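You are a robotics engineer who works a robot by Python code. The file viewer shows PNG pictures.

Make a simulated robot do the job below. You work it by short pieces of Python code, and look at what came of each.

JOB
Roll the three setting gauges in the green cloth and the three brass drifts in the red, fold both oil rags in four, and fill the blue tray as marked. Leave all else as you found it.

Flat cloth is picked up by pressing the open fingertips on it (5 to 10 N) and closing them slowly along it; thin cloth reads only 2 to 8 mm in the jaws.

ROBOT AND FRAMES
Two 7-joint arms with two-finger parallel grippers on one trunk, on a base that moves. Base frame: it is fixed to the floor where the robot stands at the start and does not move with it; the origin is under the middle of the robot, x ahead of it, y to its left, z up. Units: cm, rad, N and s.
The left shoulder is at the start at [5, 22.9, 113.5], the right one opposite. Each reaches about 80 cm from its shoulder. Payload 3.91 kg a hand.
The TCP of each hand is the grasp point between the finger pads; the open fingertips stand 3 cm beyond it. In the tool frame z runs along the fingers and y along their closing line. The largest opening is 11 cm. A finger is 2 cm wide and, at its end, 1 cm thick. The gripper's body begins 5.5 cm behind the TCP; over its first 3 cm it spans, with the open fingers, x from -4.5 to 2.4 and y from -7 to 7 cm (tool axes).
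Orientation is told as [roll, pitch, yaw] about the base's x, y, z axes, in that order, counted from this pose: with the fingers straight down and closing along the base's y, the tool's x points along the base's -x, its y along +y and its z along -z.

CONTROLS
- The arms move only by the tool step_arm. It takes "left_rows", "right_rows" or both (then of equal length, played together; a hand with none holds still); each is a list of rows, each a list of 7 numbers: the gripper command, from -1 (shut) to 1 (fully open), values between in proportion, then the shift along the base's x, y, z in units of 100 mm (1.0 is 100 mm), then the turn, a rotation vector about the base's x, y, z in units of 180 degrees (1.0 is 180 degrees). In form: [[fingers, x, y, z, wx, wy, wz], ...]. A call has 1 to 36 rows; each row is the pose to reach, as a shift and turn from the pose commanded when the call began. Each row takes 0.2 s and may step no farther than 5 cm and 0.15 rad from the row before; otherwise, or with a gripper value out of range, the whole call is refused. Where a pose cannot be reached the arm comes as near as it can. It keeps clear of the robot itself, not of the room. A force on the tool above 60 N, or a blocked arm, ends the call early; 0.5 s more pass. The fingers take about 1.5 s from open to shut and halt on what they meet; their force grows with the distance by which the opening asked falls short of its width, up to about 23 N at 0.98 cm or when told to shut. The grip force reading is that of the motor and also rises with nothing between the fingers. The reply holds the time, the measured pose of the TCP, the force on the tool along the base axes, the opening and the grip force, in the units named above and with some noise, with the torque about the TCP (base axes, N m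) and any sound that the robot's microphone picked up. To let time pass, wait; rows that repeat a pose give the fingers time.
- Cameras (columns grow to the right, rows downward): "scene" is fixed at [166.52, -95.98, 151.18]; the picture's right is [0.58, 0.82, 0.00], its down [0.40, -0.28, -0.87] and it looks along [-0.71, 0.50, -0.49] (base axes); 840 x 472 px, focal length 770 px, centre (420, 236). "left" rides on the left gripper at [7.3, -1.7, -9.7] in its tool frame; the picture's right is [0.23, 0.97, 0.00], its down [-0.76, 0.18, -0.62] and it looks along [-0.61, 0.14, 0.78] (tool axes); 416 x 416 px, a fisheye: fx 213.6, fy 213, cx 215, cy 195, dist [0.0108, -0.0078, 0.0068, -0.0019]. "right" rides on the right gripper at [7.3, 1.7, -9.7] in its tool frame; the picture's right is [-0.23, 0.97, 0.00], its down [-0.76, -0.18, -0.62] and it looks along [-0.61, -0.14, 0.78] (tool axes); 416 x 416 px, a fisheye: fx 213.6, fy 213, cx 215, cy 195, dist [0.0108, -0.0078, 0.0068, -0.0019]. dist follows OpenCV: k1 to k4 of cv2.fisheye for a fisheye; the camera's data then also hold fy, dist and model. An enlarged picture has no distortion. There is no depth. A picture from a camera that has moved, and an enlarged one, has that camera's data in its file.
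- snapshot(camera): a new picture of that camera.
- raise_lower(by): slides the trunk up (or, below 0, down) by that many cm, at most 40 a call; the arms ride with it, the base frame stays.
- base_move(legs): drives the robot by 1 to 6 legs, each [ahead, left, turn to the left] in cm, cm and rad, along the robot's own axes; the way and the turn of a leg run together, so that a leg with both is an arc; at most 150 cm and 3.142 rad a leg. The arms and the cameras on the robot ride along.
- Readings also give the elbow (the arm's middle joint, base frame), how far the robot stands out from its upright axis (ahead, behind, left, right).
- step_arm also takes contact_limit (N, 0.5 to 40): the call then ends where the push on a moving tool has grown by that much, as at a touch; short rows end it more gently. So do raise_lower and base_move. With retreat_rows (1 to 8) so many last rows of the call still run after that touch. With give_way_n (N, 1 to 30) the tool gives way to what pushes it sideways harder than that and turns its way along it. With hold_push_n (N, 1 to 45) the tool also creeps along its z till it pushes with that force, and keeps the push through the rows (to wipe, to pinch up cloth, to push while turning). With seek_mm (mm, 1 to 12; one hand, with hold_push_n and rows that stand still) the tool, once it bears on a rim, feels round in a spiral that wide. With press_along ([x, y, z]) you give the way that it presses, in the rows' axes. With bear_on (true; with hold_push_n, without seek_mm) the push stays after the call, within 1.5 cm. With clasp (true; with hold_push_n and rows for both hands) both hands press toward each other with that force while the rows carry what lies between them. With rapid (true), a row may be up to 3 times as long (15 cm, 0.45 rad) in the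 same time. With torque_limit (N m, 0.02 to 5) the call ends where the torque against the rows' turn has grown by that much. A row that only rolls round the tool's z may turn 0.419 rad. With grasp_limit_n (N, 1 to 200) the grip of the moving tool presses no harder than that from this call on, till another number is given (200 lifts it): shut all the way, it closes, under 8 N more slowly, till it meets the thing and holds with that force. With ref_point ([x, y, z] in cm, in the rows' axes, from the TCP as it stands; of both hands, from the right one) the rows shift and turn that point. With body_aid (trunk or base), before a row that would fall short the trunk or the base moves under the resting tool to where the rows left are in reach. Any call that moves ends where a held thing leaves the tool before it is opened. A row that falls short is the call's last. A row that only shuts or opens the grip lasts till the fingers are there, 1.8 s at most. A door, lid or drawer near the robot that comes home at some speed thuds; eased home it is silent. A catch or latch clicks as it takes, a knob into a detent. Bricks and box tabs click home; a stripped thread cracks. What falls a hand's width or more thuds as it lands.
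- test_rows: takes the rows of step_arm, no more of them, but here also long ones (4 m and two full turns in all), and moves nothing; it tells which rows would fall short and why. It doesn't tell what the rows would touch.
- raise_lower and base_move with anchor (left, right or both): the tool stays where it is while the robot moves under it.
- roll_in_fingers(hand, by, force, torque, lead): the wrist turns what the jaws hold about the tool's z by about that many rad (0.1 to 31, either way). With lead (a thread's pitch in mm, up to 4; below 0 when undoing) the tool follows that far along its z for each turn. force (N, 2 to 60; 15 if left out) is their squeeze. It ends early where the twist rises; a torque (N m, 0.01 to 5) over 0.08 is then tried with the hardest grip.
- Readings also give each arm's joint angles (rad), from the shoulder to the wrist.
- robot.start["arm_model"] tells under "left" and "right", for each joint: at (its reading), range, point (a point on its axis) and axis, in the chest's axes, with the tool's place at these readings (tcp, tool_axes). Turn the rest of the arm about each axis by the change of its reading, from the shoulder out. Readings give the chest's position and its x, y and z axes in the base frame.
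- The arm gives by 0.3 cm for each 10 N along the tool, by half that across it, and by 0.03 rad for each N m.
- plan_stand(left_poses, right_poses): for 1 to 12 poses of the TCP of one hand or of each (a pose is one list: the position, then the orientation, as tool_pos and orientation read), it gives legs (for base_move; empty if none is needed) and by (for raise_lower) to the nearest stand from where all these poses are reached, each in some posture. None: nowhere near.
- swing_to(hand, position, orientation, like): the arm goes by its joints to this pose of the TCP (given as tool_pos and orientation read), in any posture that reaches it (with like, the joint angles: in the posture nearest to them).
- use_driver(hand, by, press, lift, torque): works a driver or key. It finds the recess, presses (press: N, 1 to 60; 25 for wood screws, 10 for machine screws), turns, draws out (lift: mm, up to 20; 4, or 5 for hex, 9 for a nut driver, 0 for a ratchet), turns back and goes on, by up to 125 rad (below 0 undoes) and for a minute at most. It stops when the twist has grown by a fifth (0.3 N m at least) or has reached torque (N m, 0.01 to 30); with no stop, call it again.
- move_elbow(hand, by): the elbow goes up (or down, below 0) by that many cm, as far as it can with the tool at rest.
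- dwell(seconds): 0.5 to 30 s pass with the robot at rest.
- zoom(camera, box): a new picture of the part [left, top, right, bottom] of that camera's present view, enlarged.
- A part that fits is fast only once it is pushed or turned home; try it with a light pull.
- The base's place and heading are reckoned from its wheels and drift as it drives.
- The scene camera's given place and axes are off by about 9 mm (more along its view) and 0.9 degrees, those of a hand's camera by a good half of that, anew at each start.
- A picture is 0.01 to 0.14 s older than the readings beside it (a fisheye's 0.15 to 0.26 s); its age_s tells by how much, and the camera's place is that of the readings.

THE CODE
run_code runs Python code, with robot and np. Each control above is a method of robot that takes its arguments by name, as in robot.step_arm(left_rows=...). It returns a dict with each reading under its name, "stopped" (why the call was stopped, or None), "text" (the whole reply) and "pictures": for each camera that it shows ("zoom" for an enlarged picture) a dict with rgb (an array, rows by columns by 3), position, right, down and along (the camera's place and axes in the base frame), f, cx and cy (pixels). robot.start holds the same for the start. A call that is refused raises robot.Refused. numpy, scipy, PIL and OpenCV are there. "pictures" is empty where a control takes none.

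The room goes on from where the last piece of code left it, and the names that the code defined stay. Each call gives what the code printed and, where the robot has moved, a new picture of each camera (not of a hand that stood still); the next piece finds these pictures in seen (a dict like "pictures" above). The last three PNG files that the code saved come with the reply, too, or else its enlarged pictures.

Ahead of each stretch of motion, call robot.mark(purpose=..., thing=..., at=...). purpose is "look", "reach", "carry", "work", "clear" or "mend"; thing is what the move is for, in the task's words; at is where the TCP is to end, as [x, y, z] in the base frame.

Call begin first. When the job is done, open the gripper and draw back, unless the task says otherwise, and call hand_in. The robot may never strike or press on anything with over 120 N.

Request:
begin()

```text
The code runs in /workdir/runs/start0.
time_s: 0.0
left_tool_pos: [34.92, -3.73, 106.9]
left_orientation: [0.009, 0.003, 0.002]
left_wrist_force: [0.0, 0.0, 0.0]
left_ft_torque: [0.0, 0.0, 0.0]
left_grip_width: 10.99
left_finger_force: 0.1
left_joint angles: [1.829, 0.159, -1.435, 1.754, -1.281, 1.702, -1.508]
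left_elbow: [34.8, 25.91, 121.62]
right_tool_pos: [31.23, -36.82, 106.96]
right_orientation: [0.002, -0.002, 0.007]
right_wrist_force: [0.0, 0.0, 0.0]
right_ft_torque: [0.0, 0.0, 0.0]
right_grip_width: 10.99
right_finger_force: 0.0
right_joint angles: [2.676, 1.484, -2.258, 2.164, -1.264, 1.861, -2.454]
right_elbow: [7.99, -53.59, 116.71]
trunk travel left (down, up): [-35.5, 14.8]
robot x, y, heading: [-0.22, -0.28, 0.002]
stands out: [41.0, 30.0, 31.0, 60.0]
chest position: [-0.01, -0.0, 113.46]
chest axes: [[1.0, 0.0, 0.0], [0.0, 1.0, 0.0], [0.0, 0.0, 1.0]]
at 0 s; pictures: scene, right, left
```

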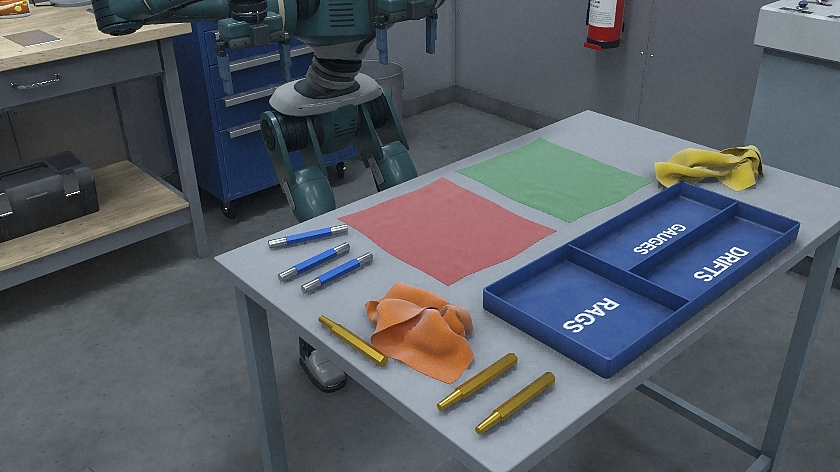

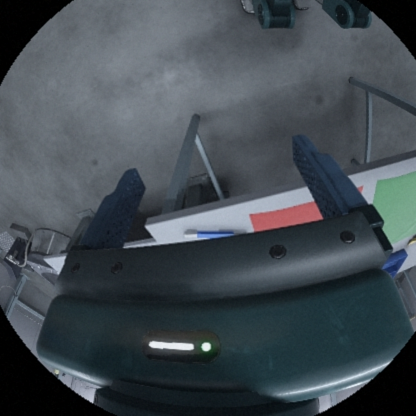

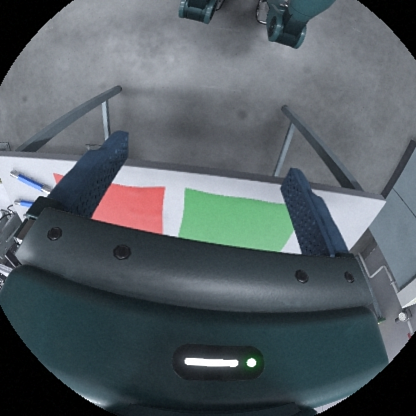

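```python
import numpy as np, cv2
from PIL import Image
S=robot.start
print(S.keys())
for k,v in S['pictures'].items():
    print(k,{a:(b if a!='rgb' else b.shape) for a,b in v.items()})
print(S['arm_model'])
print(S['text'])
def save(p,name,scale=1):
    im=Image.fromarray(np.asarray(p['rgb'] if isinstance(p,dict) else p).astype(np.uint8))
    if scale!=1: im=im.resize((int(im.width*scale),int(im.height*scale)),Image.BICUBIC)
    im.save(name)
z1=robot.zoom(camera='scene',box=[240,200,560,460])
z2=robot.zoom(camera='scene',box=[460,110,840,390])
z3=robot.zoom(camera='scene',box=[320,110,680,310])
for z in (z1,z2,z3):
    p=z['pictures']['zoom']; print({a:(b if a!='rgb' else b.shape) for a,b in p.items()})
```

```text
dict_keys(['stopped', 'text', 'time_s', 'left_tool_pos', 'left_orientation', 'left_wrist_force', 'left_ft_torque', 'left_grip_width', 'left_finger_force', 'left_joint angles', 'left_elbow', 'right_tool_pos', 'right_orientation', 'right_wrist_force', 'right_ft_torque', 'right_grip_width', 'right_finger_force', 'right_joint angles', 'right_elbow', 'trunk travel left (down, up)', 'robot x, y, heading', 'stands out', 'chest position', 'chest axes', 'pictures', 'arm_model'])
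scene {'position': array([166.52, -95.98, 151.18]), 'right': array([0.5757, 0.8177, 0.    ]), 'down': array([ 0.3984, -0.2805, -0.8733]), 'along': array([-0.7141,  0.5027, -0.4872]), 'f': 770.3, 'cx': 420.0, 'cy': 236.0, 'age_s': 0.097, 'rgb': (472, 840, 3)}
right {'position': array([ 23.89, -35.17, 116.71]), 'right': array([0.2216, 0.9752, 0.003 ]), 'down': array([ 0.7619, -0.175 ,  0.6236]), 'along': array([ 0.6086, -0.136 , -0.7817]), 'f': 213.6, 'cx': 215.0, 'cy': 195.0, 'fy': 213.0, 'dist': array([ 0.0108, -0.0078,  0.0068, -0.0019]), 'model': 'fisheye', 'age_s': 0.226, 'rgb': (416, 416, 3)}
left {'position': array([ 27.65,  -5.52, 116.69]), 'right': array([-0.2276,  0.9737,  0.0096]), 'down': array([0.765 , 0.1727, 0.6204]), 'along': array([ 0.6024,  0.1486, -0.7842]), 'f': 213.6, 'cx': 215.0, 'cy': 195.0, 'fy': 213.0, 'dist': array([ 0.0108, -0.0078,  0.0068, -0.0019]), 'model': 'fisheye', 'age_s': 0.191, 'rgb': (416, 416, 3)}
{'left': {'at': [1.82876, 0.15952, -1.43396, 1.75458, -1.28107, 1.70222, -1.50866], 'range': [[-1.15192, 2.96706], [-0.40143, 2.56563], [-2.56563, 2.56563], [0.03491, 2.51327], [-2.86234, 2.86234], [-2.00713, 2.00713], [-3.00197, 3.00197]], 'point': [[5.0, 16.46, 0.0], [5.0, 22.9, 0.0], [13.88, 24.38, 2.34], [34.83, 25.87, 8.15], [36.18, 16.32, 9.89], [34.98, -3.89, 12.41], [34.96, -3.85, 6.91]], 'axis': [[0.0, -1.0, 0.0], [-0.2551, 0.0, 0.9669], [-0.9546, -0.1589, -0.2519], [0.2737, -0.1347, -0.9523], [0.059, 0.9906, -0.1232], [0.9982, -0.06, -0.0046], [0.0041, -0.0082, 1.0]], 'slides': [False, False, False, False, False, False, False], 'tcp': [34.9, -3.74, -6.59], 'tool_axes': [[-1.0, -0.002, 0.0041], [-0.002, 1.0, 0.0082], [-0.0041, 0.0082, -1.0]]}, 'right': {'at': [2.67507, 1.48353, -2.25881, 2.16368, -1.26379, 1.86122, -2.45446], 'range':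 [[-1.15192, 2.96706], [-0.40143, 2.56563], [-2.56563, 2.56563], [0.03491, 2.51327], [-2.86234, 2.86234], [-2.00713, 2.00713], [-3.00197, 3.00197]], 'point': [[5.0, -16.46, 0.0], [5.0, -22.9, 0.0], [5.36, -32.16, 0.72], [8.04, -53.65, 3.22], [16.19, -49.35, 6.57], [31.19, -36.85, 12.48], [31.21, -36.84, 6.98]], 'axis': [[0.0, -1.0, 0.0], [0.8932, 0.0, -0.4498], [0.0392, -0.9962, 0.0778], [-0.4055, 0.0553, 0.9124], [0.7355, 0.6124, 0.2897], [-0.6399, 0.7684, 0.0002], [0.0026, 0.0024, -1.0]], 'slides': [False, False, False, False, False, False, False], 'tcp': [31.24, -36.81, -6.52], 'tool_axes': [[-1.0, -0.0072, -0.0026], [-0.0073, 1.0, 0.0024], [0.0026, 0.0024, -1.0]]}}
time_s: 0.0
left_tool_pos: [34.92, -3.73, 106.9]
left_orientation: [0.009, 0.003, 0.002]
left_wrist_force: [0.0, 0.0, 0.0]
left_ft_torque: [0.0, 0.0, 0.0]
left_grip_width: 10.99
left_finger_force: 0.1
left_joint angles: [1.829, 0.159, -1.435, 1.754, -1.281, 1.702, -1.508]
left_elbow: [34.8, 25.91, 121.62]
right_tool_pos: [31.23, -36.82, 106.96]
right_orientation: [0.002, -0.002, 0.007]
right_wrist_force: [0.0, 0.0, 0.0]
right_ft_torque: [0.0, 0.0, 0.0]
right_grip_width: 10.99
right_finger_force: 0.0
right_joint angles: [2.676, 1.484, -2.258, 2.164, -1.264, 1.861, -2.454]
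right_elbow: [7.99, -53.59, 116.71]
trunk travel left (down, up): [-35.5, 14.8]
robot x, y, heading: [-0.22, -0.28, 0.002]
stands out: [41.0, 30.0, 31.0, 60.0]
chest position: [-0.01, -0.0, 113.46]
chest axes: [[1.0, 0.0, 0.0], [0.0, 1.0, 0.0], [0.0, 0.0, 1.0]]
{'position': array([166.52, -95.98, 151.18]), 'right': array([0.5757, 0.8177, 0.    ]), 'down': array([ 0.3984, -0.2805, -0.8733]), 'along': array([-0.7141,  0.5027, -0.4872]), 'f': 1398.3, 'cx': 456.3, 'cy': 65.4, 'age_s': 0.097, 'rgb': (472, 840, 3)}
{'position': array([166.52, -95.98, 151.18]), 'right': array([0.5757, 0.8177, 0.    ]), 'down': array([ 0.3984, -0.2805, -0.8733]), 'along': array([-0.7141,  0.5027, -0.4872]), 'f': 1298.4, 'cx': 132.0, 'cy': 212.4, 'age_s': 0.097, 'rgb': (472, 840, 3)}
{'position': array([166.52, -95.98, 151.18]), 'right': array([0.5757, 0.8177, 0.    ]), 'down': array([ 0.3984, -0.2805, -0.8733]), 'along': array([-0.7141,  0.5027, -0.4872]), 'f': 1797.3, 'cx': 233.3, 'cy': 296.7, 'age_s': 0.097, 'rgb': (472, 840, 3)}
at 0 s; pictures: 002_zoom.png, 003_zoom.png, 004_zoom.png
```

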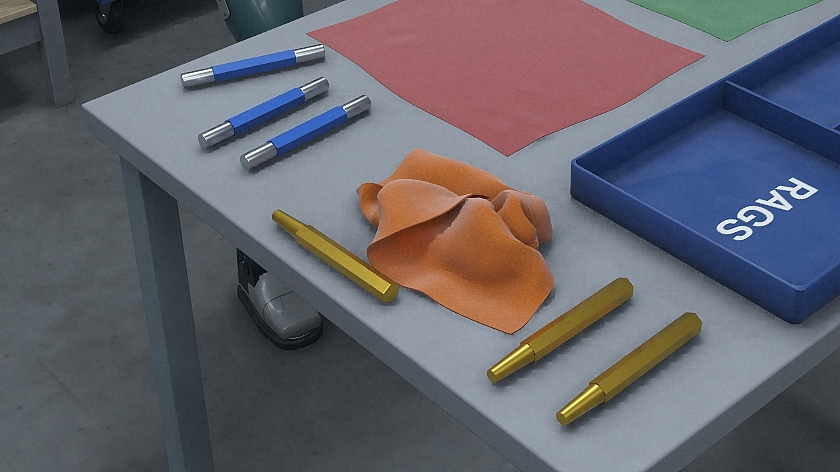

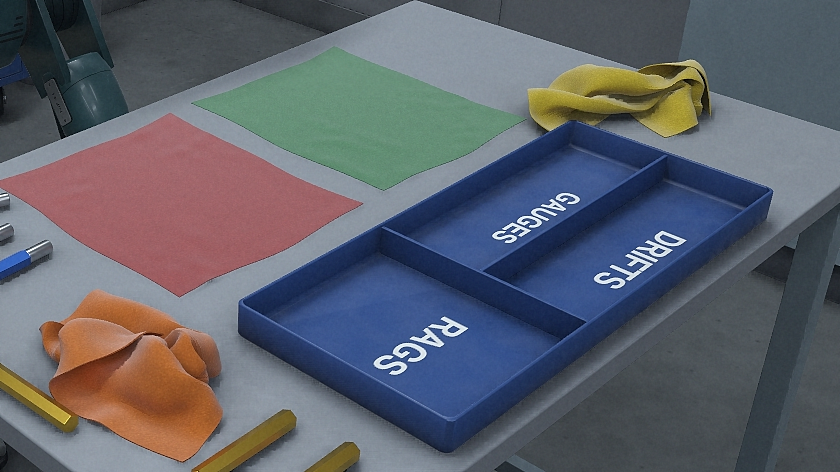

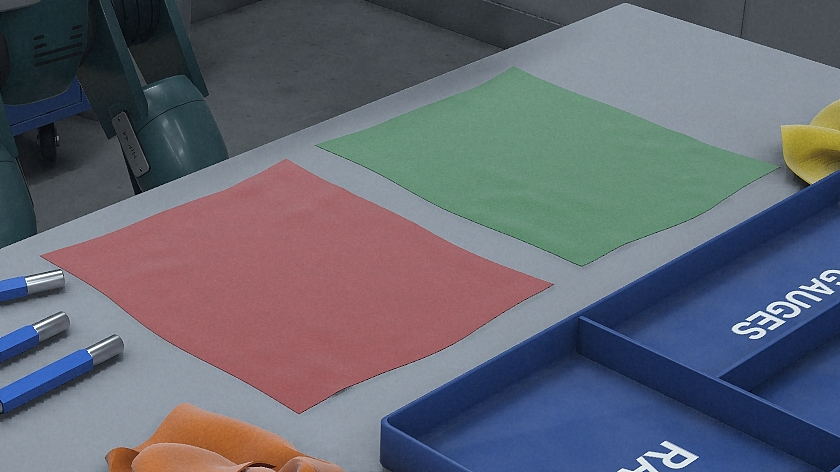

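```python
def ray(p,u,v):
    if p.get('model')=='fisheye':
        K=np.array([[p['f'],0,p['cx']],[0,p['fy'],p['cy']],[0,0,1.]])
        x,y=(u-p['cx'])/p['f'],(v-p['cy'])/p['fy']
        td=np.hypot(x,y); th=td; k=p['dist']
        for _ in range(20):
            th=td/(1+k[0]*th**2+k[1]*th**4+k[2]*th**6+k[3]*th**8)
        d=np.array([np.sin(th)*x/max(td,1e-9),np.sin(th)*y/max(td,1e-9),np.cos(th)])
    else:
        d=np.array([(u-p['cx'])/p['f'],(v-p['cy'])/p.get('fy',p['f']),1.])
    w=d[0]*np.array(p['right'])+d[1]*np.array(p['down'])+d[2]*np.array(p['along'])
    return np.array(p['position'],float),w/np.linalg.norm(w)
def onz(p,u,v,z):
    o,d=ray(p,u,v); return o+d*(z-o[2])/d[2]
def proj(p,P):
    P=np.asarray(P,float); q=P-np.array(p['position'])
    x,y,z=q@np.array(p['right']),q@np.array(p['down']),q@np.array(p['along'])
    if p.get('model')=='fisheye':
        r=np.hypot(x,y); th=np.arctan2(r,z); k=p['dist']
        td=th*(1+k[0]*th**2+k[1]*th**4+k[2]*th**6+k[3]*th**8)
        return np.stack([p['cx']+p['f']*td*x/np.maximum(r,1e-9),p['cy']+p['fy']*td*y/np.maximum(r,1e-9)],-1)
    return np.stack([p['cx']+p['f']*x/z,p['cy']+p.get('fy',p['f'])*y/z],-1)
def tri(*obs):
    A=np.zeros((3,3));b=np.zeros(3);L=[]
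    for p,u,v in obs:
        o,d=ray(p,u,v);M=np.eye(3)-np.outer(d,d);A+=M;b+=M@o;L.append((o,M))
    X=np.linalg.solve(A,b)
    return X,[round(float(np.linalg.norm(M@(X-o))),2) for o,M in L]
np.set_printoptions(precision=2,suppress=True,linewidth=150)
P0=S['pictures']; Z1,Z2,Z3=[z['pictures']['zoom'] for z in (z1,z2,z3)]
zl=robot.zoom(camera='left',box=[0,120,208,260])['pictures']['zoom']
zl2=robot.zoom(camera='left',box=[180,120,400,280])['pictures']['zoom']
zr=robot.zoom(camera='right',box=[130,150,416,280])['pictures']['zoom']
for p in (zl,zl2,zr): print({a:(b if a!='rgb' else b.shape) for a,b in p.items()})
```

```text
{'position': array([ 27.65,  -5.52, 116.69]), 'right': array([-0.23,  0.97,  0.01]), 'down': array([0.77, 0.17, 0.62]), 'along': array([ 0.6 ,  0.15, -0.78]), 'f': 253.7, 'cx': 424.0, 'cy': 218.9, 'age_s': 0.191, 'rgb': (416, 416, 3)}
{'position': array([ 27.65,  -5.52, 116.69]), 'right': array([-0.23,  0.97,  0.01]), 'down': array([0.77, 0.17, 0.62]), 'along': array([ 0.6 ,  0.15, -0.78]), 'f': 289.6, 'cx': 50.4, 'cy': 196.5, 'age_s': 0.191, 'rgb': (416, 416, 3)}
{'position': array([ 23.89, -35.17, 116.71]), 'right': array([0.22, 0.98, 0.  ]), 'down': array([ 0.76, -0.17,  0.62]), 'along': array([ 0.61, -0.14, -0.78]), 'f': 216.4, 'cx': 96.0, 'cy': 173.7, 'age_s': 0.226, 'rgb': (416, 416, 3)}
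at 0 s; pictures: 005_zoom.png, 006_zoom.png, 007_zoom.png
```

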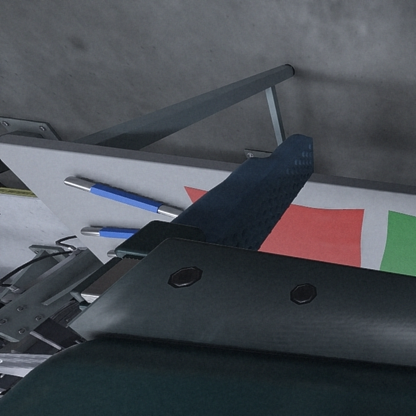

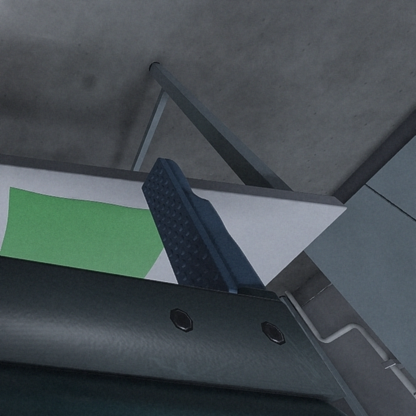

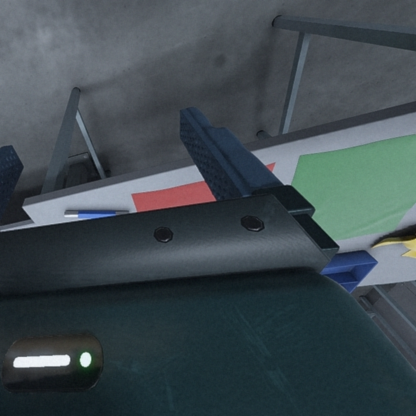

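```python
print('red nr right',tri((Z3,40,256),(zl,184,186),(zr,131,194)))
print('red nr left',tri((Z3,287,159),(zl,364,209),(zr,275,163)))
print('green nr right',tri((Z3,316,145),(zl,388,211),(zr,299,155),(zl2,10,187)))
print('table nr left',tri((Z3,627,3),(zl2,347,208)))
print('table nr right',tri((Z1,82,105),(zr,24,206)))
print('red nr right L-R',tri((zl,184,186),(zr,131,194)))
print('red nr left L-R',tri((zl,364,209),(zr,275,163)))
print('green L-R',tri((zl,388,211),(zr,299,155)))
```

```text
red nr right (array([ 54.69, -35.31,  84.57]), [0.62, 0.54, 0.83])
red nr left (array([52.3 , -9.29, 85.31]), [0.5, 0.46, 0.61])
green nr right (array([51.54, -5.5 , 85.32]), [0.49, 0.19, 0.48, 0.29])
table nr left (array([43.73, 40.86, 86.46]), [0.06, 0.06])
table nr right (array([ 54.57, -59.13,  83.92]), [0.79, 0.79])
red nr right L-R (array([ 54.52, -34.86,  84.94]), [0.6, 0.6])
red nr left L-R (array([52.47, -9.03, 85.33]), [0.47, 0.47])
green L-R (array([51.82, -5.36, 85.3 ]), [0.28, 0.28])
at 0 s; pictures: none, as the robot has not moved
```

```python
TZ=85.0
def topview(pics,x0,x1,y0,y1,z=None,s=10,grid=5,name=None):
    # image: up = +x, left = +y
    z=TZ if z is None else z
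    H,W=int((x1-x0)*s),int((y1-y0)*s)
    X=x1-(np.arange(H)+.5)/s; Y=y1-(np.arange(W)+.5)/s
    XX,YY=np.meshgrid(X,Y,indexing='ij'); P=np.stack([XX,YY,np.full_like(XX,z)],-1)
    out=np.zeros((H,W,3),np.uint8)
    if isinstance(pics,dict): pics=[pics]
    for p in pics:
        uv=proj(p,P).astype(np.float32); im=np.asarray(p['rgb']).astype(np.uint8)
        w=cv2.remap(im,uv[...,0],uv[...,1],cv2.INTER_CUBIC)
        m=(uv[...,0]>=0)&(uv[...,0]<=im.shape[1]-1)&(uv[...,1]>=0)&(uv[...,1]<=im.shape[0]-1)&(((P-p['position'])@np.array(p['along']))>0)
        out[m]=w[m]
    raw=out.copy()
    if grid:
        ov=out.copy()
        for x in np.arange(np.ceil(x0/grid)*grid,x1,grid):
            r=int((x1-x)*s); cv2.line(ov,(0,r),(W,r),(255,255,255),1)
        for y in np.arange(np.ceil(y0/grid)*grid,y1,grid):
            c=int((y1-y)*s); cv2.line(ov,(c,0),(c,H),(255,255,255),1)
        out=cv2.addWeighted(ov,0.25,out,0.75,0)
        for x in np.arange(np.ceil(x0/grid)*grid,x1,grid):
            cv2.putText(out,'%g'%x,(2,int((x1-x)*s)+4),cv2.FONT_HERSHEY_SIMPLEX,0.4,(0,255,255),1,cv2.LINE_AA)
        for y in np.arange(np.ceil(y0/grid)*grid,y1,grid):
            cv2.putText(out,'%g'%y,(int((y1-y)*s)-10,12),cv2.FONT_HERSHEY_SIMPLEX,0.4,(0,255,255),1,cv2.LINE_AA)
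    if name: Image.fromarray(out).save(name)
    return out
def zs(box,cam='scene'): return robot.zoom(camera=cam,box=[int(b) for b in box])['pictures']['zoom']
def szoom(x0,x1,y0,y1,z0=None,z1=None):
    z0=TZ if z0 is None else z0; z1=z0+3 if z1 is None else z1
    pts=np.array([[x,y,z] for x in (x0,x1) for y in (y0,y1) for z in (z0,z1)])
    uv=proj(P0['scene'],pts); a=uv.min(0);b=uv.max(0)
    return zs([max(0,a[0]),max(0,a[1]),min(840,b[0]),min(472,b[1])])
zy=zs([635,125,785,210]); zo=zs([330,270,530,392])
topview([P0['scene'],Z2,Z1,Z3,zy,zo],40,115,-65,50,name='top.png')
save(zy,'zy.png'); save(zo,'zo.png')
```

```text
at 0 s; pictures: top.png, zy.png, zo.png
```

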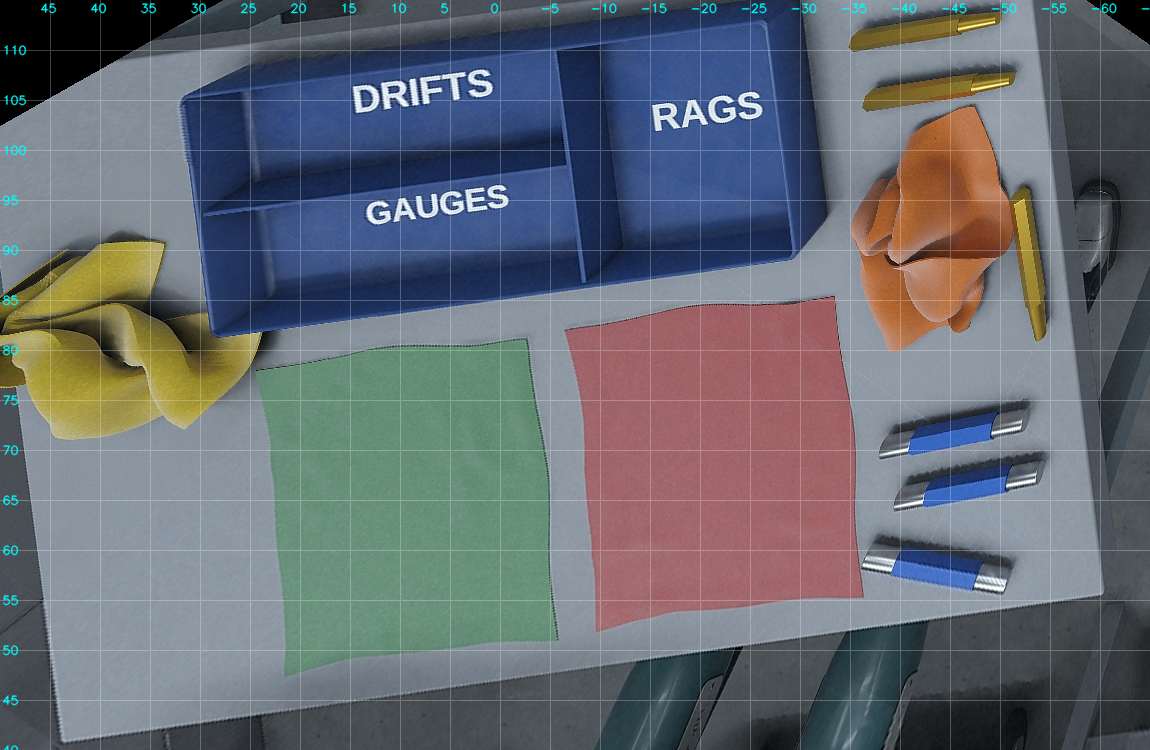

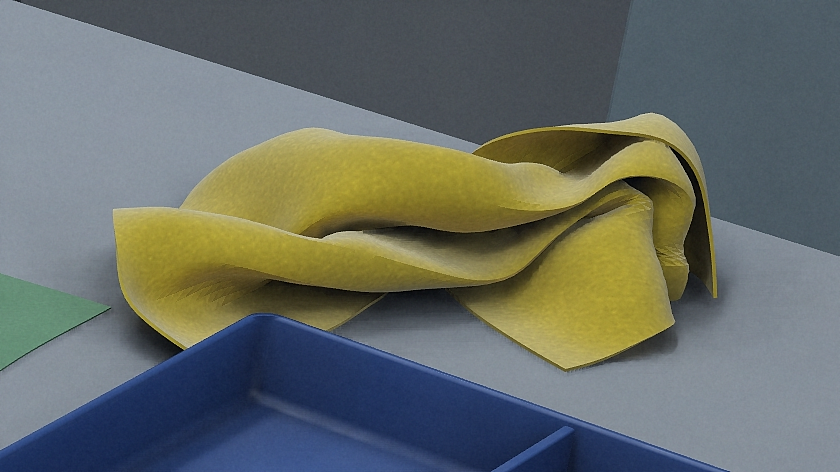

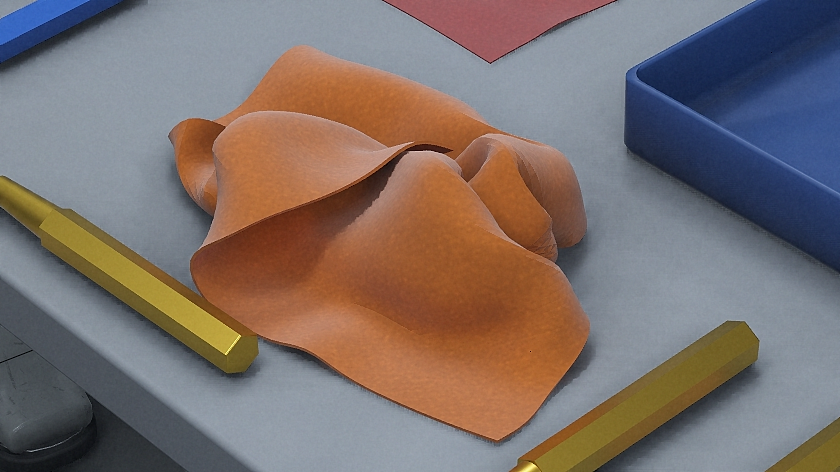

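```python
for name,kw in [('far drift',dict(right_poses=[[113,-43,88,0,0,0.14]])),
                ('far drift tilt',dict(right_poses=[[113,-43,88,0,-0.6,0.14]])),
                ('tray drifts',dict(right_poses=[[108,5,90,0,0,0.14]])),
                ('gauges+green',dict(right_poses=[[58,-45,88,0,0,1.7],[72,-46,88,0,0,1.7],[60,8,88,0,0,1.7]]))]:
    try:
        r=robot.plan_stand(**kw); print(name,r['text'])
    except Exception as e: print(name,'ERR',e)
a=zs([180,0,500,240]); save(a,'a.png')
b=zs([200,200,480,472]); save(b,'b.png')
topview([P0['scene'],Z2,Z1,Z3,zy,zo],30,130,-70,55,s=8,name='top.png')
```

```text
far drift legs: [[67.5, -90.0, 0.0], [0.0, 0.0, 1.571]]
by: 0.0
far drift tilt legs: [[30.0, -30.0, 0.0], [0.0, 0.0, 1.047]]
by: -10.0
tray drifts legs: [[30.0, -7.5, 0.0], [0.0, 0.0, 1.571]]
by: 0.0
gauges+green legs: [[30.0, -7.5, 0.0]]
by: 0.0
at 0 s; pictures: scene, a.png, b.png, top.png
```

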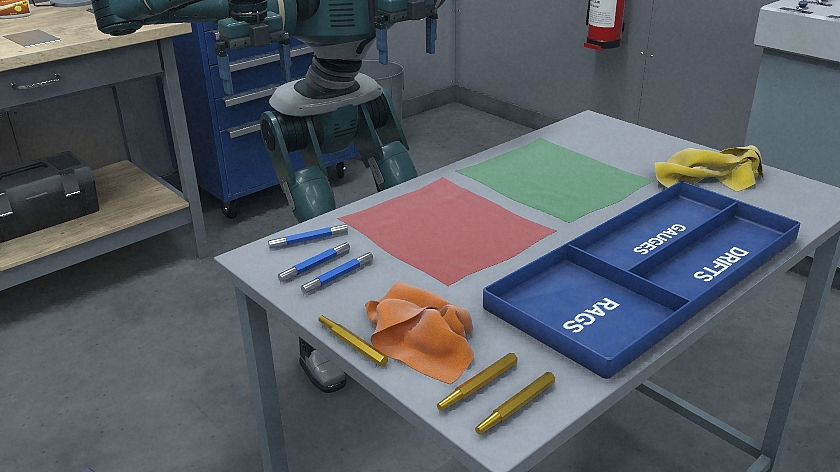

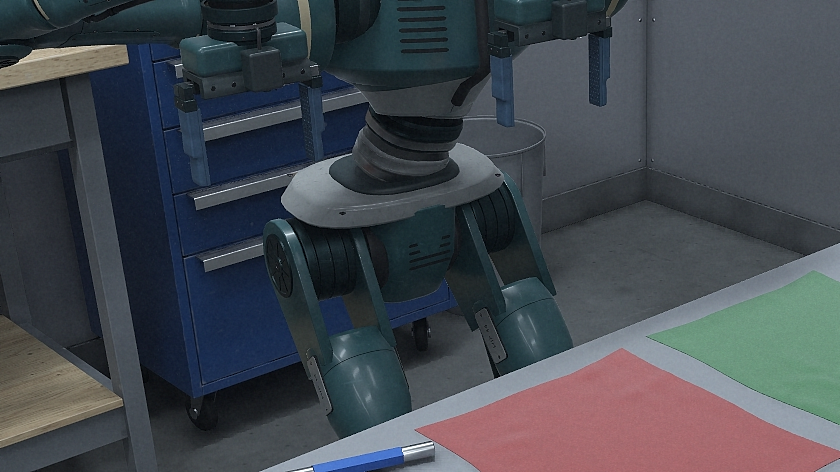

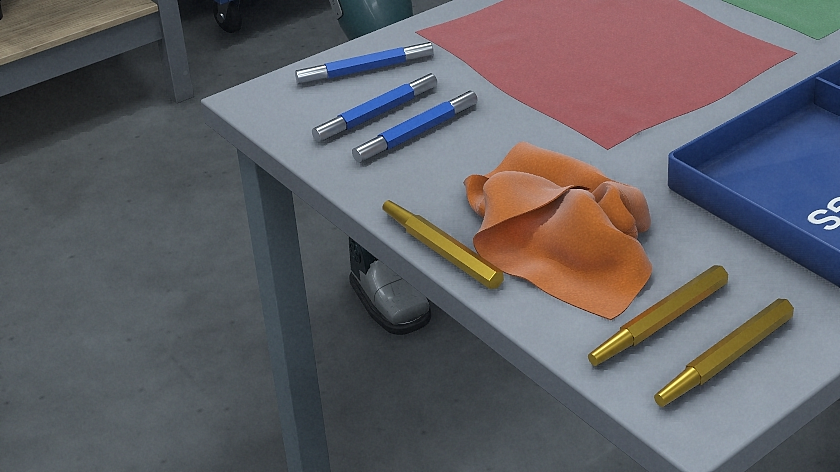

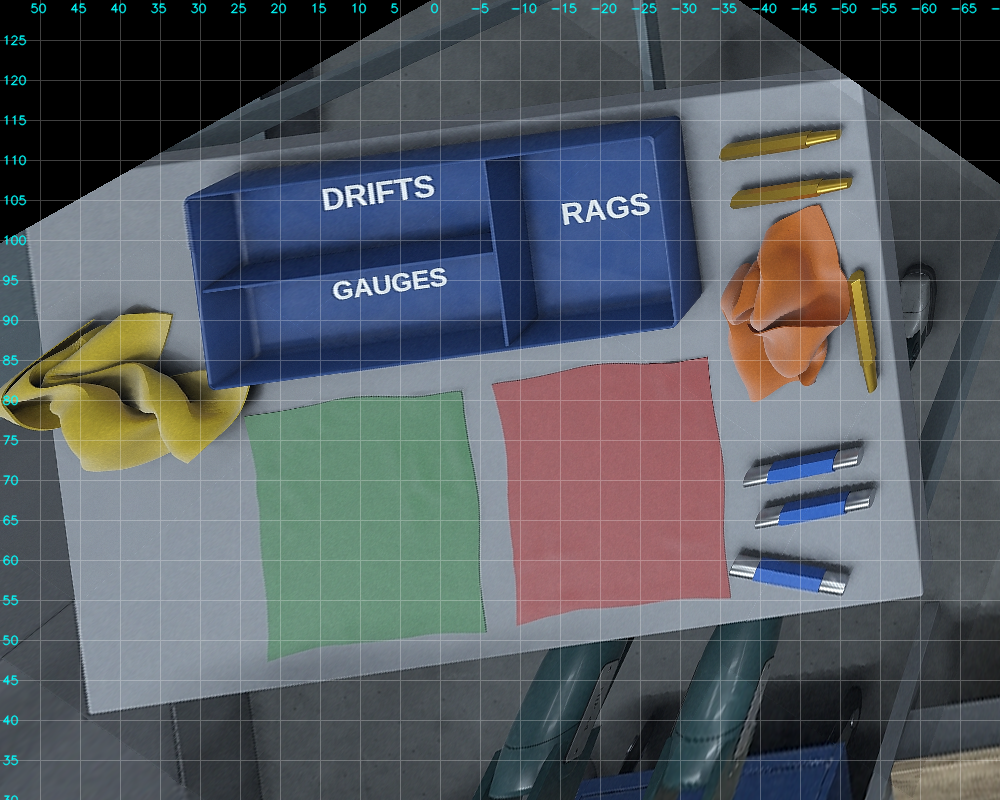

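```python
from scipy.spatial.transform import Rotation as Rot
from scipy.optimize import least_squares
AM=S['arm_model']
RD=np.diag([-1.,1,-1])
def R_of(rpy): return Rot.from_euler('xyz',rpy).as_matrix()@RD
def rpy_of(R): return Rot.from_matrix(R@RD.T).as_euler('xyz')
print(R_of(S['left_orientation']),np.array(AM['left']['tool_axes']))
def _rv(a,t):
    K=np.array([[0,-a[2],a[1]],[a[2],0,-a[0]],[-a[1],a[0],0]]); return np.eye(3)+np.sin(t)*K+(1-np.cos(t))*K@K
for h in AM:
    m=AM[h]; m['ax']=np.array(m['axis']);m['ax']/=np.linalg.norm(m['ax'],axis=1)[:,None]; m['pt']=np.array(m['point']); m['rg']=np.array(m['range']); m['q0']=np.array(m['at'])
    U,_,Vt=np.linalg.svd(np.array(m['tool_axes']).T); m['R0']=U@Vt
def fk(h,q,full=False):
    m=AM[h];R=np.eye(3);t=np.zeros(3);pts=[];axs=[]
    for i in range(7):
        pts.append(R@m['pt'][i]+t);axs.append(R@m['ax'][i])
        Ri=_rv(m['ax'][i],q[i]-m['q0'][i]); t=t+R@(m['pt'][i]-Ri@m['pt'][i]); R=R@Ri
    p=R@np.array(m['tcp'])+t
    return (p,R@m['R0'],np.array(pts),np.array(axs)) if full else (p,R@m['R0'])
def ik(h,p,R,q0=None,it=60,marg=0.03):
    m=AM[h];q=np.array(m['q0'] if q0 is None else q0,float);lo,hi=m['rg'][:,0]+marg,m['rg'][:,1]-marg
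    for k in range(it):
        pp,RR,pts,axs=fk(h,q,True)
        e=np.r_[(p-pp)/30,Rot.from_matrix(R@RR.T).as_rotvec()]
        if np.linalg.norm(e)<2e-4: break
        J=np.r_[np.cross(axs,pp-pts).T/30,axs.T]
        free=np.ones(7,bool)
        for _ in range(3):
            Jf=J*free; dq=Jf.T@np.linalg.solve(Jf@Jf.T+2e-3*np.eye(6),e)
            bad=((q<=lo+1e-6)&(dq<0))|((q>=hi-1e-6)&(dq>0))
            if not bad.any(): break
            free&=~bad
        dq*=min(1,0.4/max(1e-9,np.abs(dq).max())); q=np.clip(q+dq,lo,hi)
    pp,RR,pts,axs=fk(h,q,True)
    return q,np.linalg.norm(p-pp),np.linalg.norm(Rot.from_matrix(R@RR.T).as_rotvec()),pts
for h in AM:
    m=AM[h];print(h,np.linalg.norm(m['pt'][3]-m['pt'][1]),np.linalg.norm(m['pt'][5]-m['pt'][3]),np.linalg.norm(m['pt'][5]-m['tcp']))
zg=zs([255,215,395,300]);zd=zs([420,345,570,440]);zd2=zs([290,305,430,375])
save(zg,'a.png');save(zd,'b.png');save(zd2,'c.png')
```

```text
[[-1.   -0.   -0.  ]
 [-0.    1.    0.01]
 [ 0.    0.01 -1.  ]] [[-1.   -0.    0.  ]
 [-0.    1.    0.01]
 [-0.    0.01 -1.  ]]
left 31.065612821896817 30.063727313824547 19.00076051109534
right 31.067225495689183 30.0650977048138 19.000107894430496
at 0 s; pictures: a.png, b.png, c.png
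```

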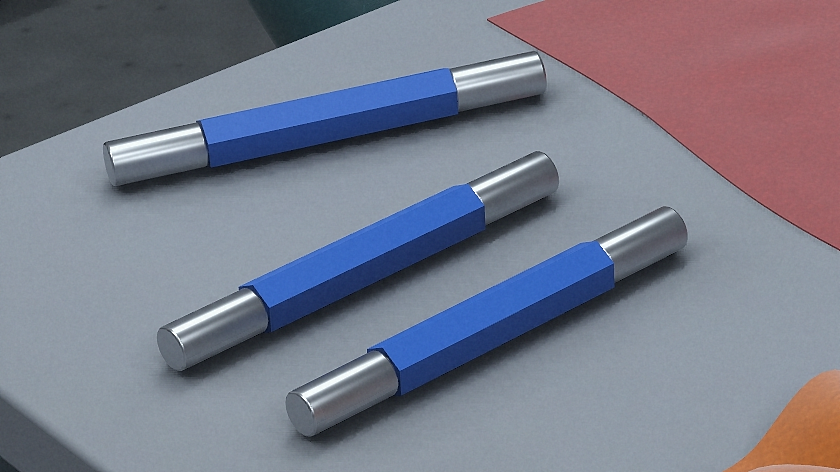

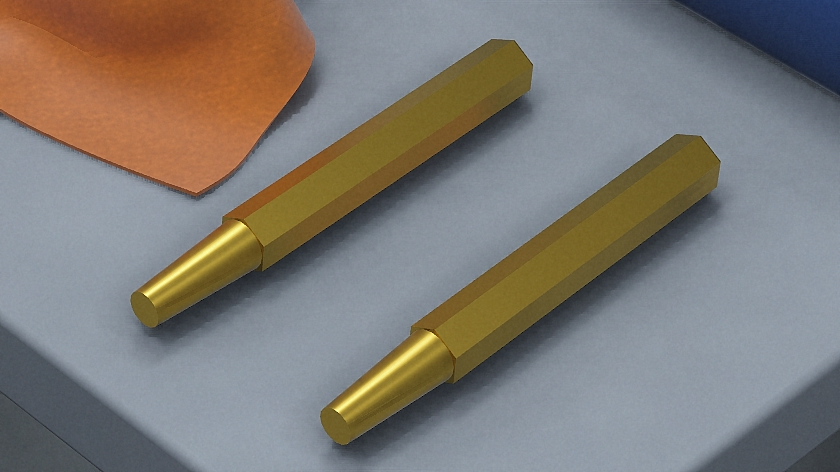

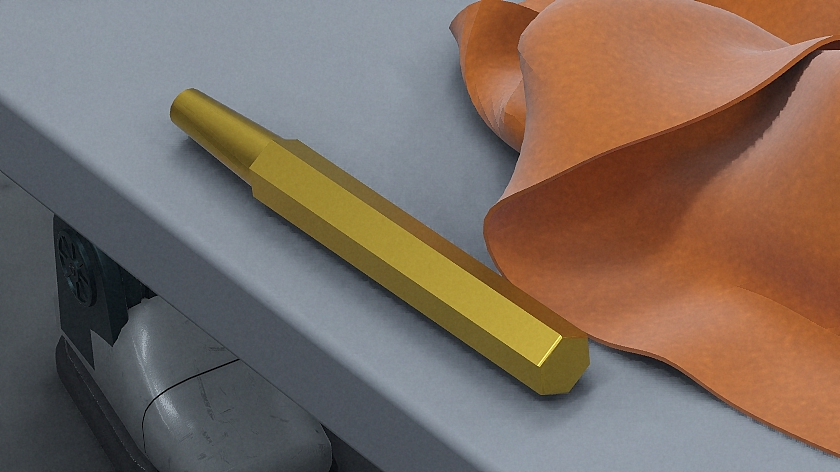

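```python
TH=0.1423; PREF=np.array([48.25,-8.0])
EU=np.array([np.cos(TH),np.sin(TH),0]);EV=np.array([-np.sin(TH),np.cos(TH),0])
def uv_of(P): q=np.r_[np.asarray(P)[:2]-PREF,0]; return np.array([q@EU,q@EV])
def xy_of(u,v,z=0): return np.r_[PREF,0]+u*EU+v*EV+np.array([0,0,z])
tools={'g1':(zg,(110,164),(541,73)),'g2':(zg,(171,350),(545,173)),'g3':(zg,(300,414),(674,228)),
'd2':(zd,(144,310),(515,68)),'d3':(zd,(334,426),(701,163)),'d1':(zd2,(185,106),(565,365))}
for k,(p,a,b) in tools.items():
    A=onz(p,*a,86.0);B=onz(p,*b,86.0);print(k,A,B,'len %.1f'%np.linalg.norm(A-B),'mid',(A+B)/2,uv_of((A+B)/2),'ang',np.arctan2(*(B-A)[1::-1]))
for p,P,px in ((zd2,onz(zd2,565,365,86),28),(zg,onz(zg,398,372,86),25)):
    d=(P-p['position'])@p['along'];print('edge len',px*d/p['f']/np.cos(0.55), 'px/cm',p['f']/d)
print('drift AF',np.linalg.norm(onz(zd2,541,380,86)-onz(zd2,589,350,86)))
for n,(p,u,v) in dict(rNR=(Z3,40,256),rNL=(Z3,287,159),rFL=(Z3,553,285),rFR=(Z3,299,413),gNR=(Z3,316,145),gNL=(Z3,513,66),gFL=(Z3,780,168),gFR=(Z3,583,266)).items():
    print(n,onz(p,u,v,85),uv_of(onz(p,u,v,85)))
for n,(u,v) in dict(NRb=(239,333),FRb=(449,452),FLb=(766,219)).items(): print(n,uv_of(onz(Z2,u,v,85)))
for zt in (88.5,89,89.5):
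  print(zt,[uv_of(onz(Z2,u,v,zt)) for (u,v) in ((239,303),(451,421),(773,190),(573,120),(383,227),(585,321),(482,271),(667,155))])
# reach table: robot centre at u=-17
def reach(h,u,v,z,R,ur,vr,zc=113.5,yaw=0):
    Rz=Rot.from_euler('z',-yaw).as_matrix()
    p=Rz@np.array([u-ur,v-vr,z-zc]);best=None
    for s in range(6):
        q0=AM[h]['q0'] if s==0 else np.random.uniform(AM[h]['rg'][:,0],AM[h]['rg'][:,1])
        q,ep,er,pts=ik(h,p,Rz@R,q0)
        if best is None or ep+30*er<best[0]: best=(ep+30*er,q,pts[3][2]+zc)
        if best[0]<0.05:break
    return best
for tilt in (0,0.3,0.5,0.6,0.7,0.8):
    R=Rot.from_euler('y',-tilt).as_matrix()@R_of([0,0,np.pi/2])
    print(tilt,[np.round(reach('right',57.5,-43.5,87.5,R,-16,vr,zc)[0],1) for vr in (-20,-10) for zc in (113.5,105)])
```

```text
g1 [ 58.64 -51.45  86.  ] [ 61.2  -37.68  86.  ] len 14.0 mid [ 59.92 -44.56  86.  ] [  6.36 -37.85] ang 1.3870365019611577
g2 [ 69.41 -54.67  86.  ] [ 66.8  -40.82  86.  ] len 14.1 mid [ 68.1  -47.75  86.  ] [ 14.02 -42.16] ang 1.7571805279113075
g3 [ 74.5  -53.23  86.  ] [ 71.87 -39.34  86.  ] len 14.1 mid [ 73.18 -46.28  86.  ] [ 19.25 -41.43] ang 1.758246882961573
d2 [108.09 -51.9   86.  ] [106.13 -37.92  86.  ] len 14.1 mid [107.11 -44.91  86.  ] [ 53.03 -44.88] ang 1.710434762215663
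d3 [114.02 -50.59  86.  ] [111.96 -36.56  86.  ] len 14.2 mid [112.99 -43.58  86.  ] [ 59.04 -44.4 ] ang 1.716790342786722
d1 [ 82.81 -54.73  86.  ] [ 96.53 -52.6   86.  ] len 13.9 mid [ 89.67 -53.66  86.  ] [ 34.52 -51.08] ang 0.1537589220499499
edge len 0.73586212053678 px/cm 44.632858684247246
edge len 0.8285645044397651 px/cm 35.39213847415352
drift AF 1.4850564226649612
rNR [ 55.37 -36.36  85.  ] [  3.03 -29.08]
rNL [51.98 -9.59 85.  ] [ 3.47 -2.11]
rFL [82.09 -6.65 85.  ] [33.69 -3.46]
rFR [ 85.3  -33.36  85.  ] [ 33.08 -30.36]
gNR [51.08 -5.71 85.  ] [3.13 1.86]
gNL [47.31 21.52 85.  ] [ 3.26 29.35]
gFL [78.08 24.25 85.  ] [34.1 27.7]
gFR [81.2  -2.57 85.  ] [33.38  0.7 ]
NRb [ 41.   -30.75]
FRb [ 63.49 -30.89]
FLb [64.36 24.36]
88.5 [array([ 41.21, -31.19]), array([ 63.63, -31.54]), array([64.36, 24.11]), array([41.5 , 24.41]), array([ 41.67, -11.07]), array([ 63.58, -11.58]), array([ 52.86, -11.03]), array([53.09, 23.78])]
89 [array([ 41.72, -31.77]), array([ 63.96, -32.12]), array([64.68, 23.09]), array([42.  , 23.39]), array([ 42.17, -11.81]), array([ 63.9 , -12.31]), array([ 53.27, -11.77]), array([53.5 , 22.76])]
89.5 [array([ 42.22, -32.35]), array([ 64.29, -32.7 ]), array([65.  , 22.07]), array([42.51, 22.36]), array([ 42.67, -12.55]), array([ 64.23, -13.05]), array([ 53.68, -12.51]), array([53.91, 21.75])]
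0 [np.float64(8.9), np.float64(7.9), np.float64(9.5), np.float64(10.2)]
0.3 [np.float64(2.4), np.float64(2.8), np.float64(3.8), np.float64(2.8)]
0.5 [np.float64(0.0), np.float64(0.0), np.float64(0.0), np.float64(0.0)]
0.6 [np.float64(0.0), np.float64(0.0), np.float64(0.0), np.float64(0.0)]
0.7 [np.float64(0.0), np.float64(0.0), np.float64(0.0), np.float64(0.0)]
0.8 [np.float64(0.0), np.float64(0.0), np.float64(0.0), np.float64(0.0)]
at 0 s; pictures: none, as the robot has not moved
```

```python
zp=zs([240,20,440,200]); zf=zs([195,10,335,105]); zf2=zs([350,0,460,70])
def tips(pos,R,w):
    out=[]
    for s in (-1,1):
        out.append([np.asarray(pos)+R@np.array([x,s*(w/2+t),3.0]) for x,t in ((-1,0),(1,0),(1,1),(-1,1))])
    return np.array(out)
def draw_tips(p,r,hands=('left','right'),img=None):
    im=np.ascontiguousarray(p['rgb'] if img is None else img).astype(np.uint8).copy()
    for h in hands:
        for t in tips(r[h+'_tool_pos'],R_of(r[h+'_orientation']),r[h+'_grip_width']):
            cv2.polylines(im,[np.round(proj(p,t)*16).astype(np.int32)],True,(255,0,255),1,cv2.LINE_AA,4)
    return im
save(draw_tips(zf,S),'a.png'); save(draw_tips(zf2,S),'b.png')
im=zp['rgb'].copy()
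for z in (70,75,80,85,90,95,100):
    for x in (0,10,15):
        c=proj(zp,[x,0,z]);cv2.circle(im,(int(c[0]),int(c[1])),2,(255,255,0),-1)
    c=proj(zp,[15,0,z]);cv2.putText(im,str(z),(int(c[0])+4,int(c[1])),cv2.FONT_HERSHEY_SIMPLEX,0.4,(255,255,0),1)
for z,col in ((82,(255,0,0)),):
    q=proj(zp,np.array([[10,-18,z],[10,18,z],[-10,18,z],[-10,-18,z]]));cv2.polylines(im,[q.astype(np.int32)],True,col,1)
save(im,'c.png')
```

```text
at 0 s; pictures: a.png, b.png, c.png
```

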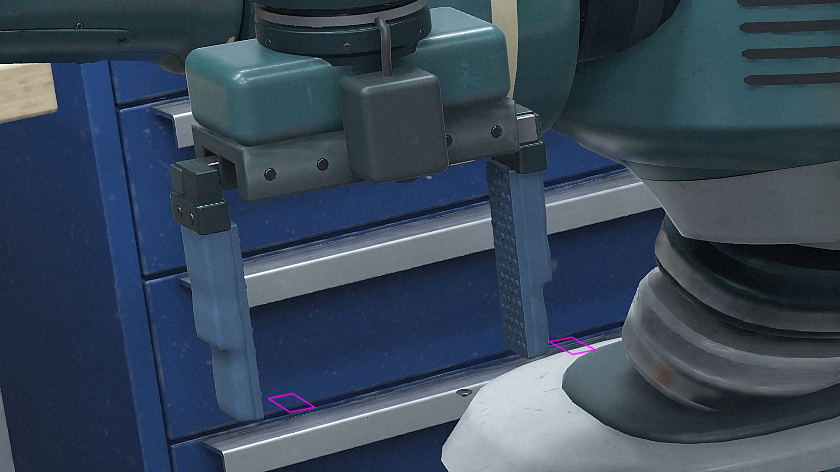

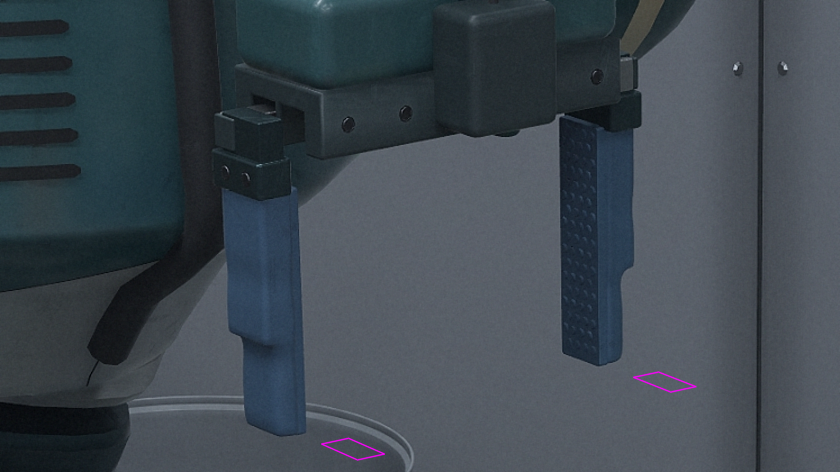

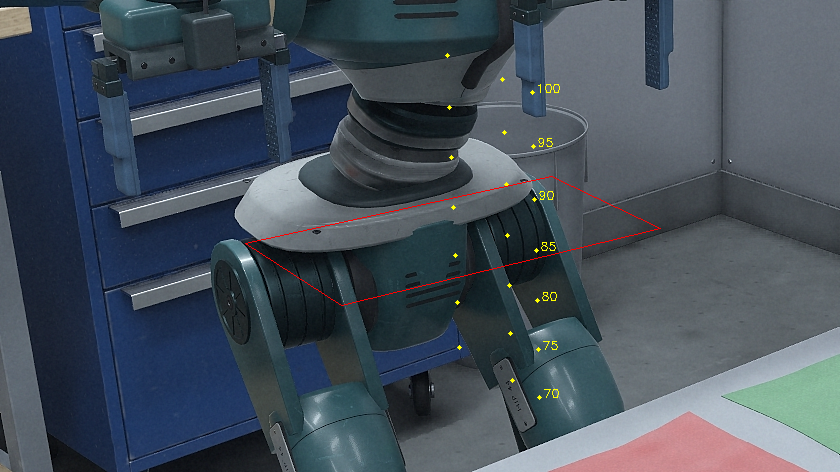

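```python
fl=zs([90,110,330,230],'left'); fr=zs([100,110,340,230],'right')
fl=zs([95,60,320,285],'left'); fr=zs([105,60,330,285],'right')
a=np.hstack([draw_tips(fl,S,('left',)),draw_tips(fr,S,('right',))]); save(a,'a.png',2)
```

```text
at 0 s; pictures: a.png
```

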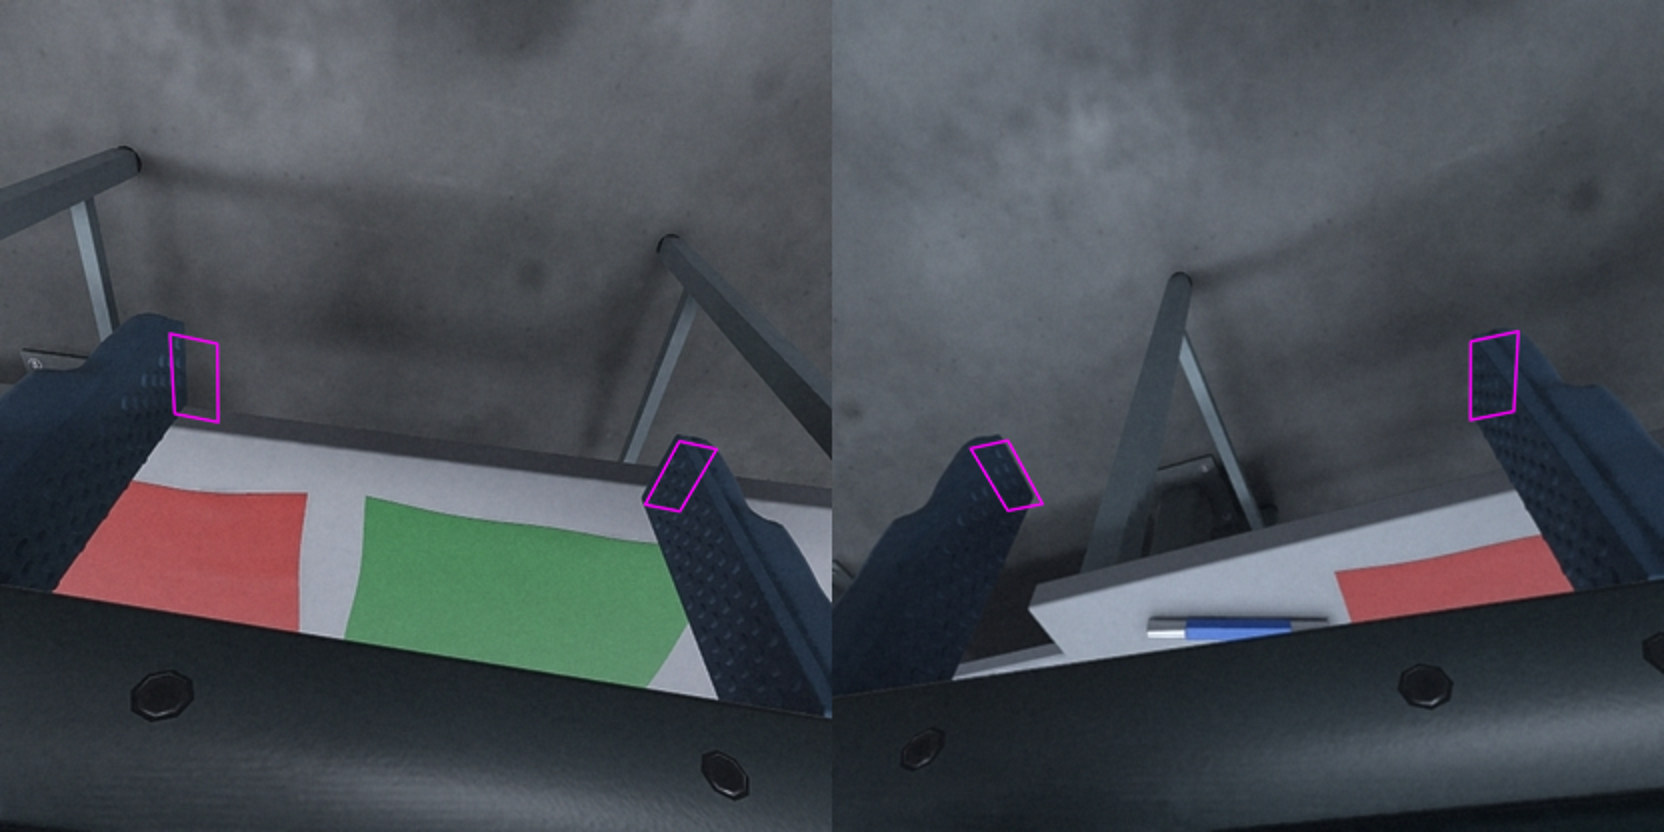

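```python
def corr(p,c):
    # c: 3 shift (cam axes, cm) + 3 rot (cam axes, rad)
    A=np.array([p['right'],p['down'],p['along']]).T
    q=dict(p); q['position']=np.array(p['position'])+A@c[:3]
    B=A@Rot.from_rotvec(c[3:]).as_matrix(); q['right'],q['down'],q['along']=B.T
    return q
def tp(r,h,x,s,z=3.0,t=0): return np.array(r[h+'_tool_pos'])+R_of(r[h+'_orientation'])@np.array([x,s*(r[h+'_grip_width']/2+t),z])
def res_px(p,P,u,v):  # residual in cm at the point
    o,d=ray(p,u,v); q=P-o; e=q-d*(q@d); return np.array([e@p['right'],e@p['down'],e@p['along']])
KN=[('left',fl,tp(S,'left',1,-1),185/2,322/2),('left',fl,tp(S,'left',-1,-1),185/2,404/2),('left',fl,tp(S,'left',1,1),678/2,437/2),('left',fl,tp(S,'left',-1,1),642/2,496/2),
('right',fr,tp(S,'right',1,-1),167/2,436/2),('right',fr,tp(S,'right',-1,-1),201/2,500/2),('right',fr,tp(S,'right',1,1),640/2,336/2),('right',fr,tp(S,'right',-1,1),637/2,413/2),
('scene',zf,tp(S,'right',1,1),508,347),('scene',zf,tp(S,'right',-1,1),529,357),('scene',zf,tp(S,'right',-1,-1),262,417),
('scene',zf2,tp(S,'left',1,1),564,353),('scene',zf2,tp(S,'left',-1,1),600,365),('scene',zf2,tp(S,'left',-1,-1),305,433)]
PT={'rNR':[('scene',Z3,40,256),('left',zl,184,186),('right',zr,131,194),('right',fr,(1335-832)/2,572/2)],
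'rNL':[('scene',Z3,287,159),('left',zl,364,209),('right',zr,275,163),('left',fl,307/2,493/2)],
'gNR':[('scene',Z3,316,145),('left',zl,388,211),('right',zr,299,155),('left',fl,366/2,496/2)],
'tNL':[('scene',Z3,627,3),('left',zl2,347,208)],'tNR':[('scene',Z1,82,105),('right',fr,(1029-832)/2,607/2)]}
CI={'scene':0,'left':6,'right':12}
def f(x):
    r=[]
    for c,p,P,u,v in KN: r+=list(res_px(corr(p,x[CI[c]:CI[c]+6]),P,u,v)/(0.35 if c=='scene' else 0.07))
    for i,(k,obs) in enumerate(PT.items()):
        P=np.r_[x[19+2*i:21+2*i],x[18]]
        for c,p,u,v in obs: r+=list(res_px(corr(p,x[CI[c]:CI[c]+6]),P,u,v)/(0.15 if c=='scene' else 0.4))
    r+=list(x[:3]/[0.6,0.6,1.0])+list(x[3:6]/0.01)
    for o in (6,12): r+=list(x[o:o+3]/0.3)+list(x[o+3:o+6]/0.006)
    return np.array(r)
x0=np.r_[np.zeros(18),85,np.concatenate([onz(o[0][1],o[0][2],o[0][3],85)[:2] for o in PT.values()])]
sol=least_squares(f,x0);x=sol.x
print('cost',sol.cost);
with np.printoptions(precision=4): print(x[:6],x[6:12],x[12:18],x[18],x[19:].reshape(-1,2))
CC={'scene':x[:6],'left':x[6:12],'right':x[12:18]}
C=np.linalg.inv(sol.jac.T@sol.jac);print('sd z',np.sqrt(C[18,18]))
```

```text
cost 18.89854576447171
[ 0.2836 -0.2081 -0.0322 -0.005   0.0066  0.0223] [ 0.3577  0.0796  0.7937 -0.0051 -0.0006 -0.0092] [ 0.1348  0.0953  0.2767  0.0031 -0.002  -0.0037] 84.39804591211721 [[ 55.4374 -34.8785]
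 [ 53.2096  -8.5177]
 [ 52.5203  -4.7451]
 [ 44.6672  43.3578]
 [ 54.6753 -58.7555]]
sd z 0.1728904115809002
at 0 s; pictures: none, as the robot has not moved
```

```python
TZ=84.4
def cs(p): return corr(p,CC['scene'])
topview([cs(p) for p in [P0['scene'],Z2,Z1,Z3,zy,zo,zg,zd]],38,125,-65,52,s=9,name='top.png')
for n,(u,v) in dict(NL=(587,110),NR=(215,257)).items(): print(n,onz(cs(P0['scene']),u,v,TZ))
zt=zs([540,95,840,260]); save(zt,'a.png'); zt2=zs([330,330,700,472]); save(zt2,'b.png')
```

```text
NL [44.28 43.14 84.4 ]
NR [ 54.63 -58.55  84.4 ]
at 0 s; pictures: top.png, a.png, b.png
```

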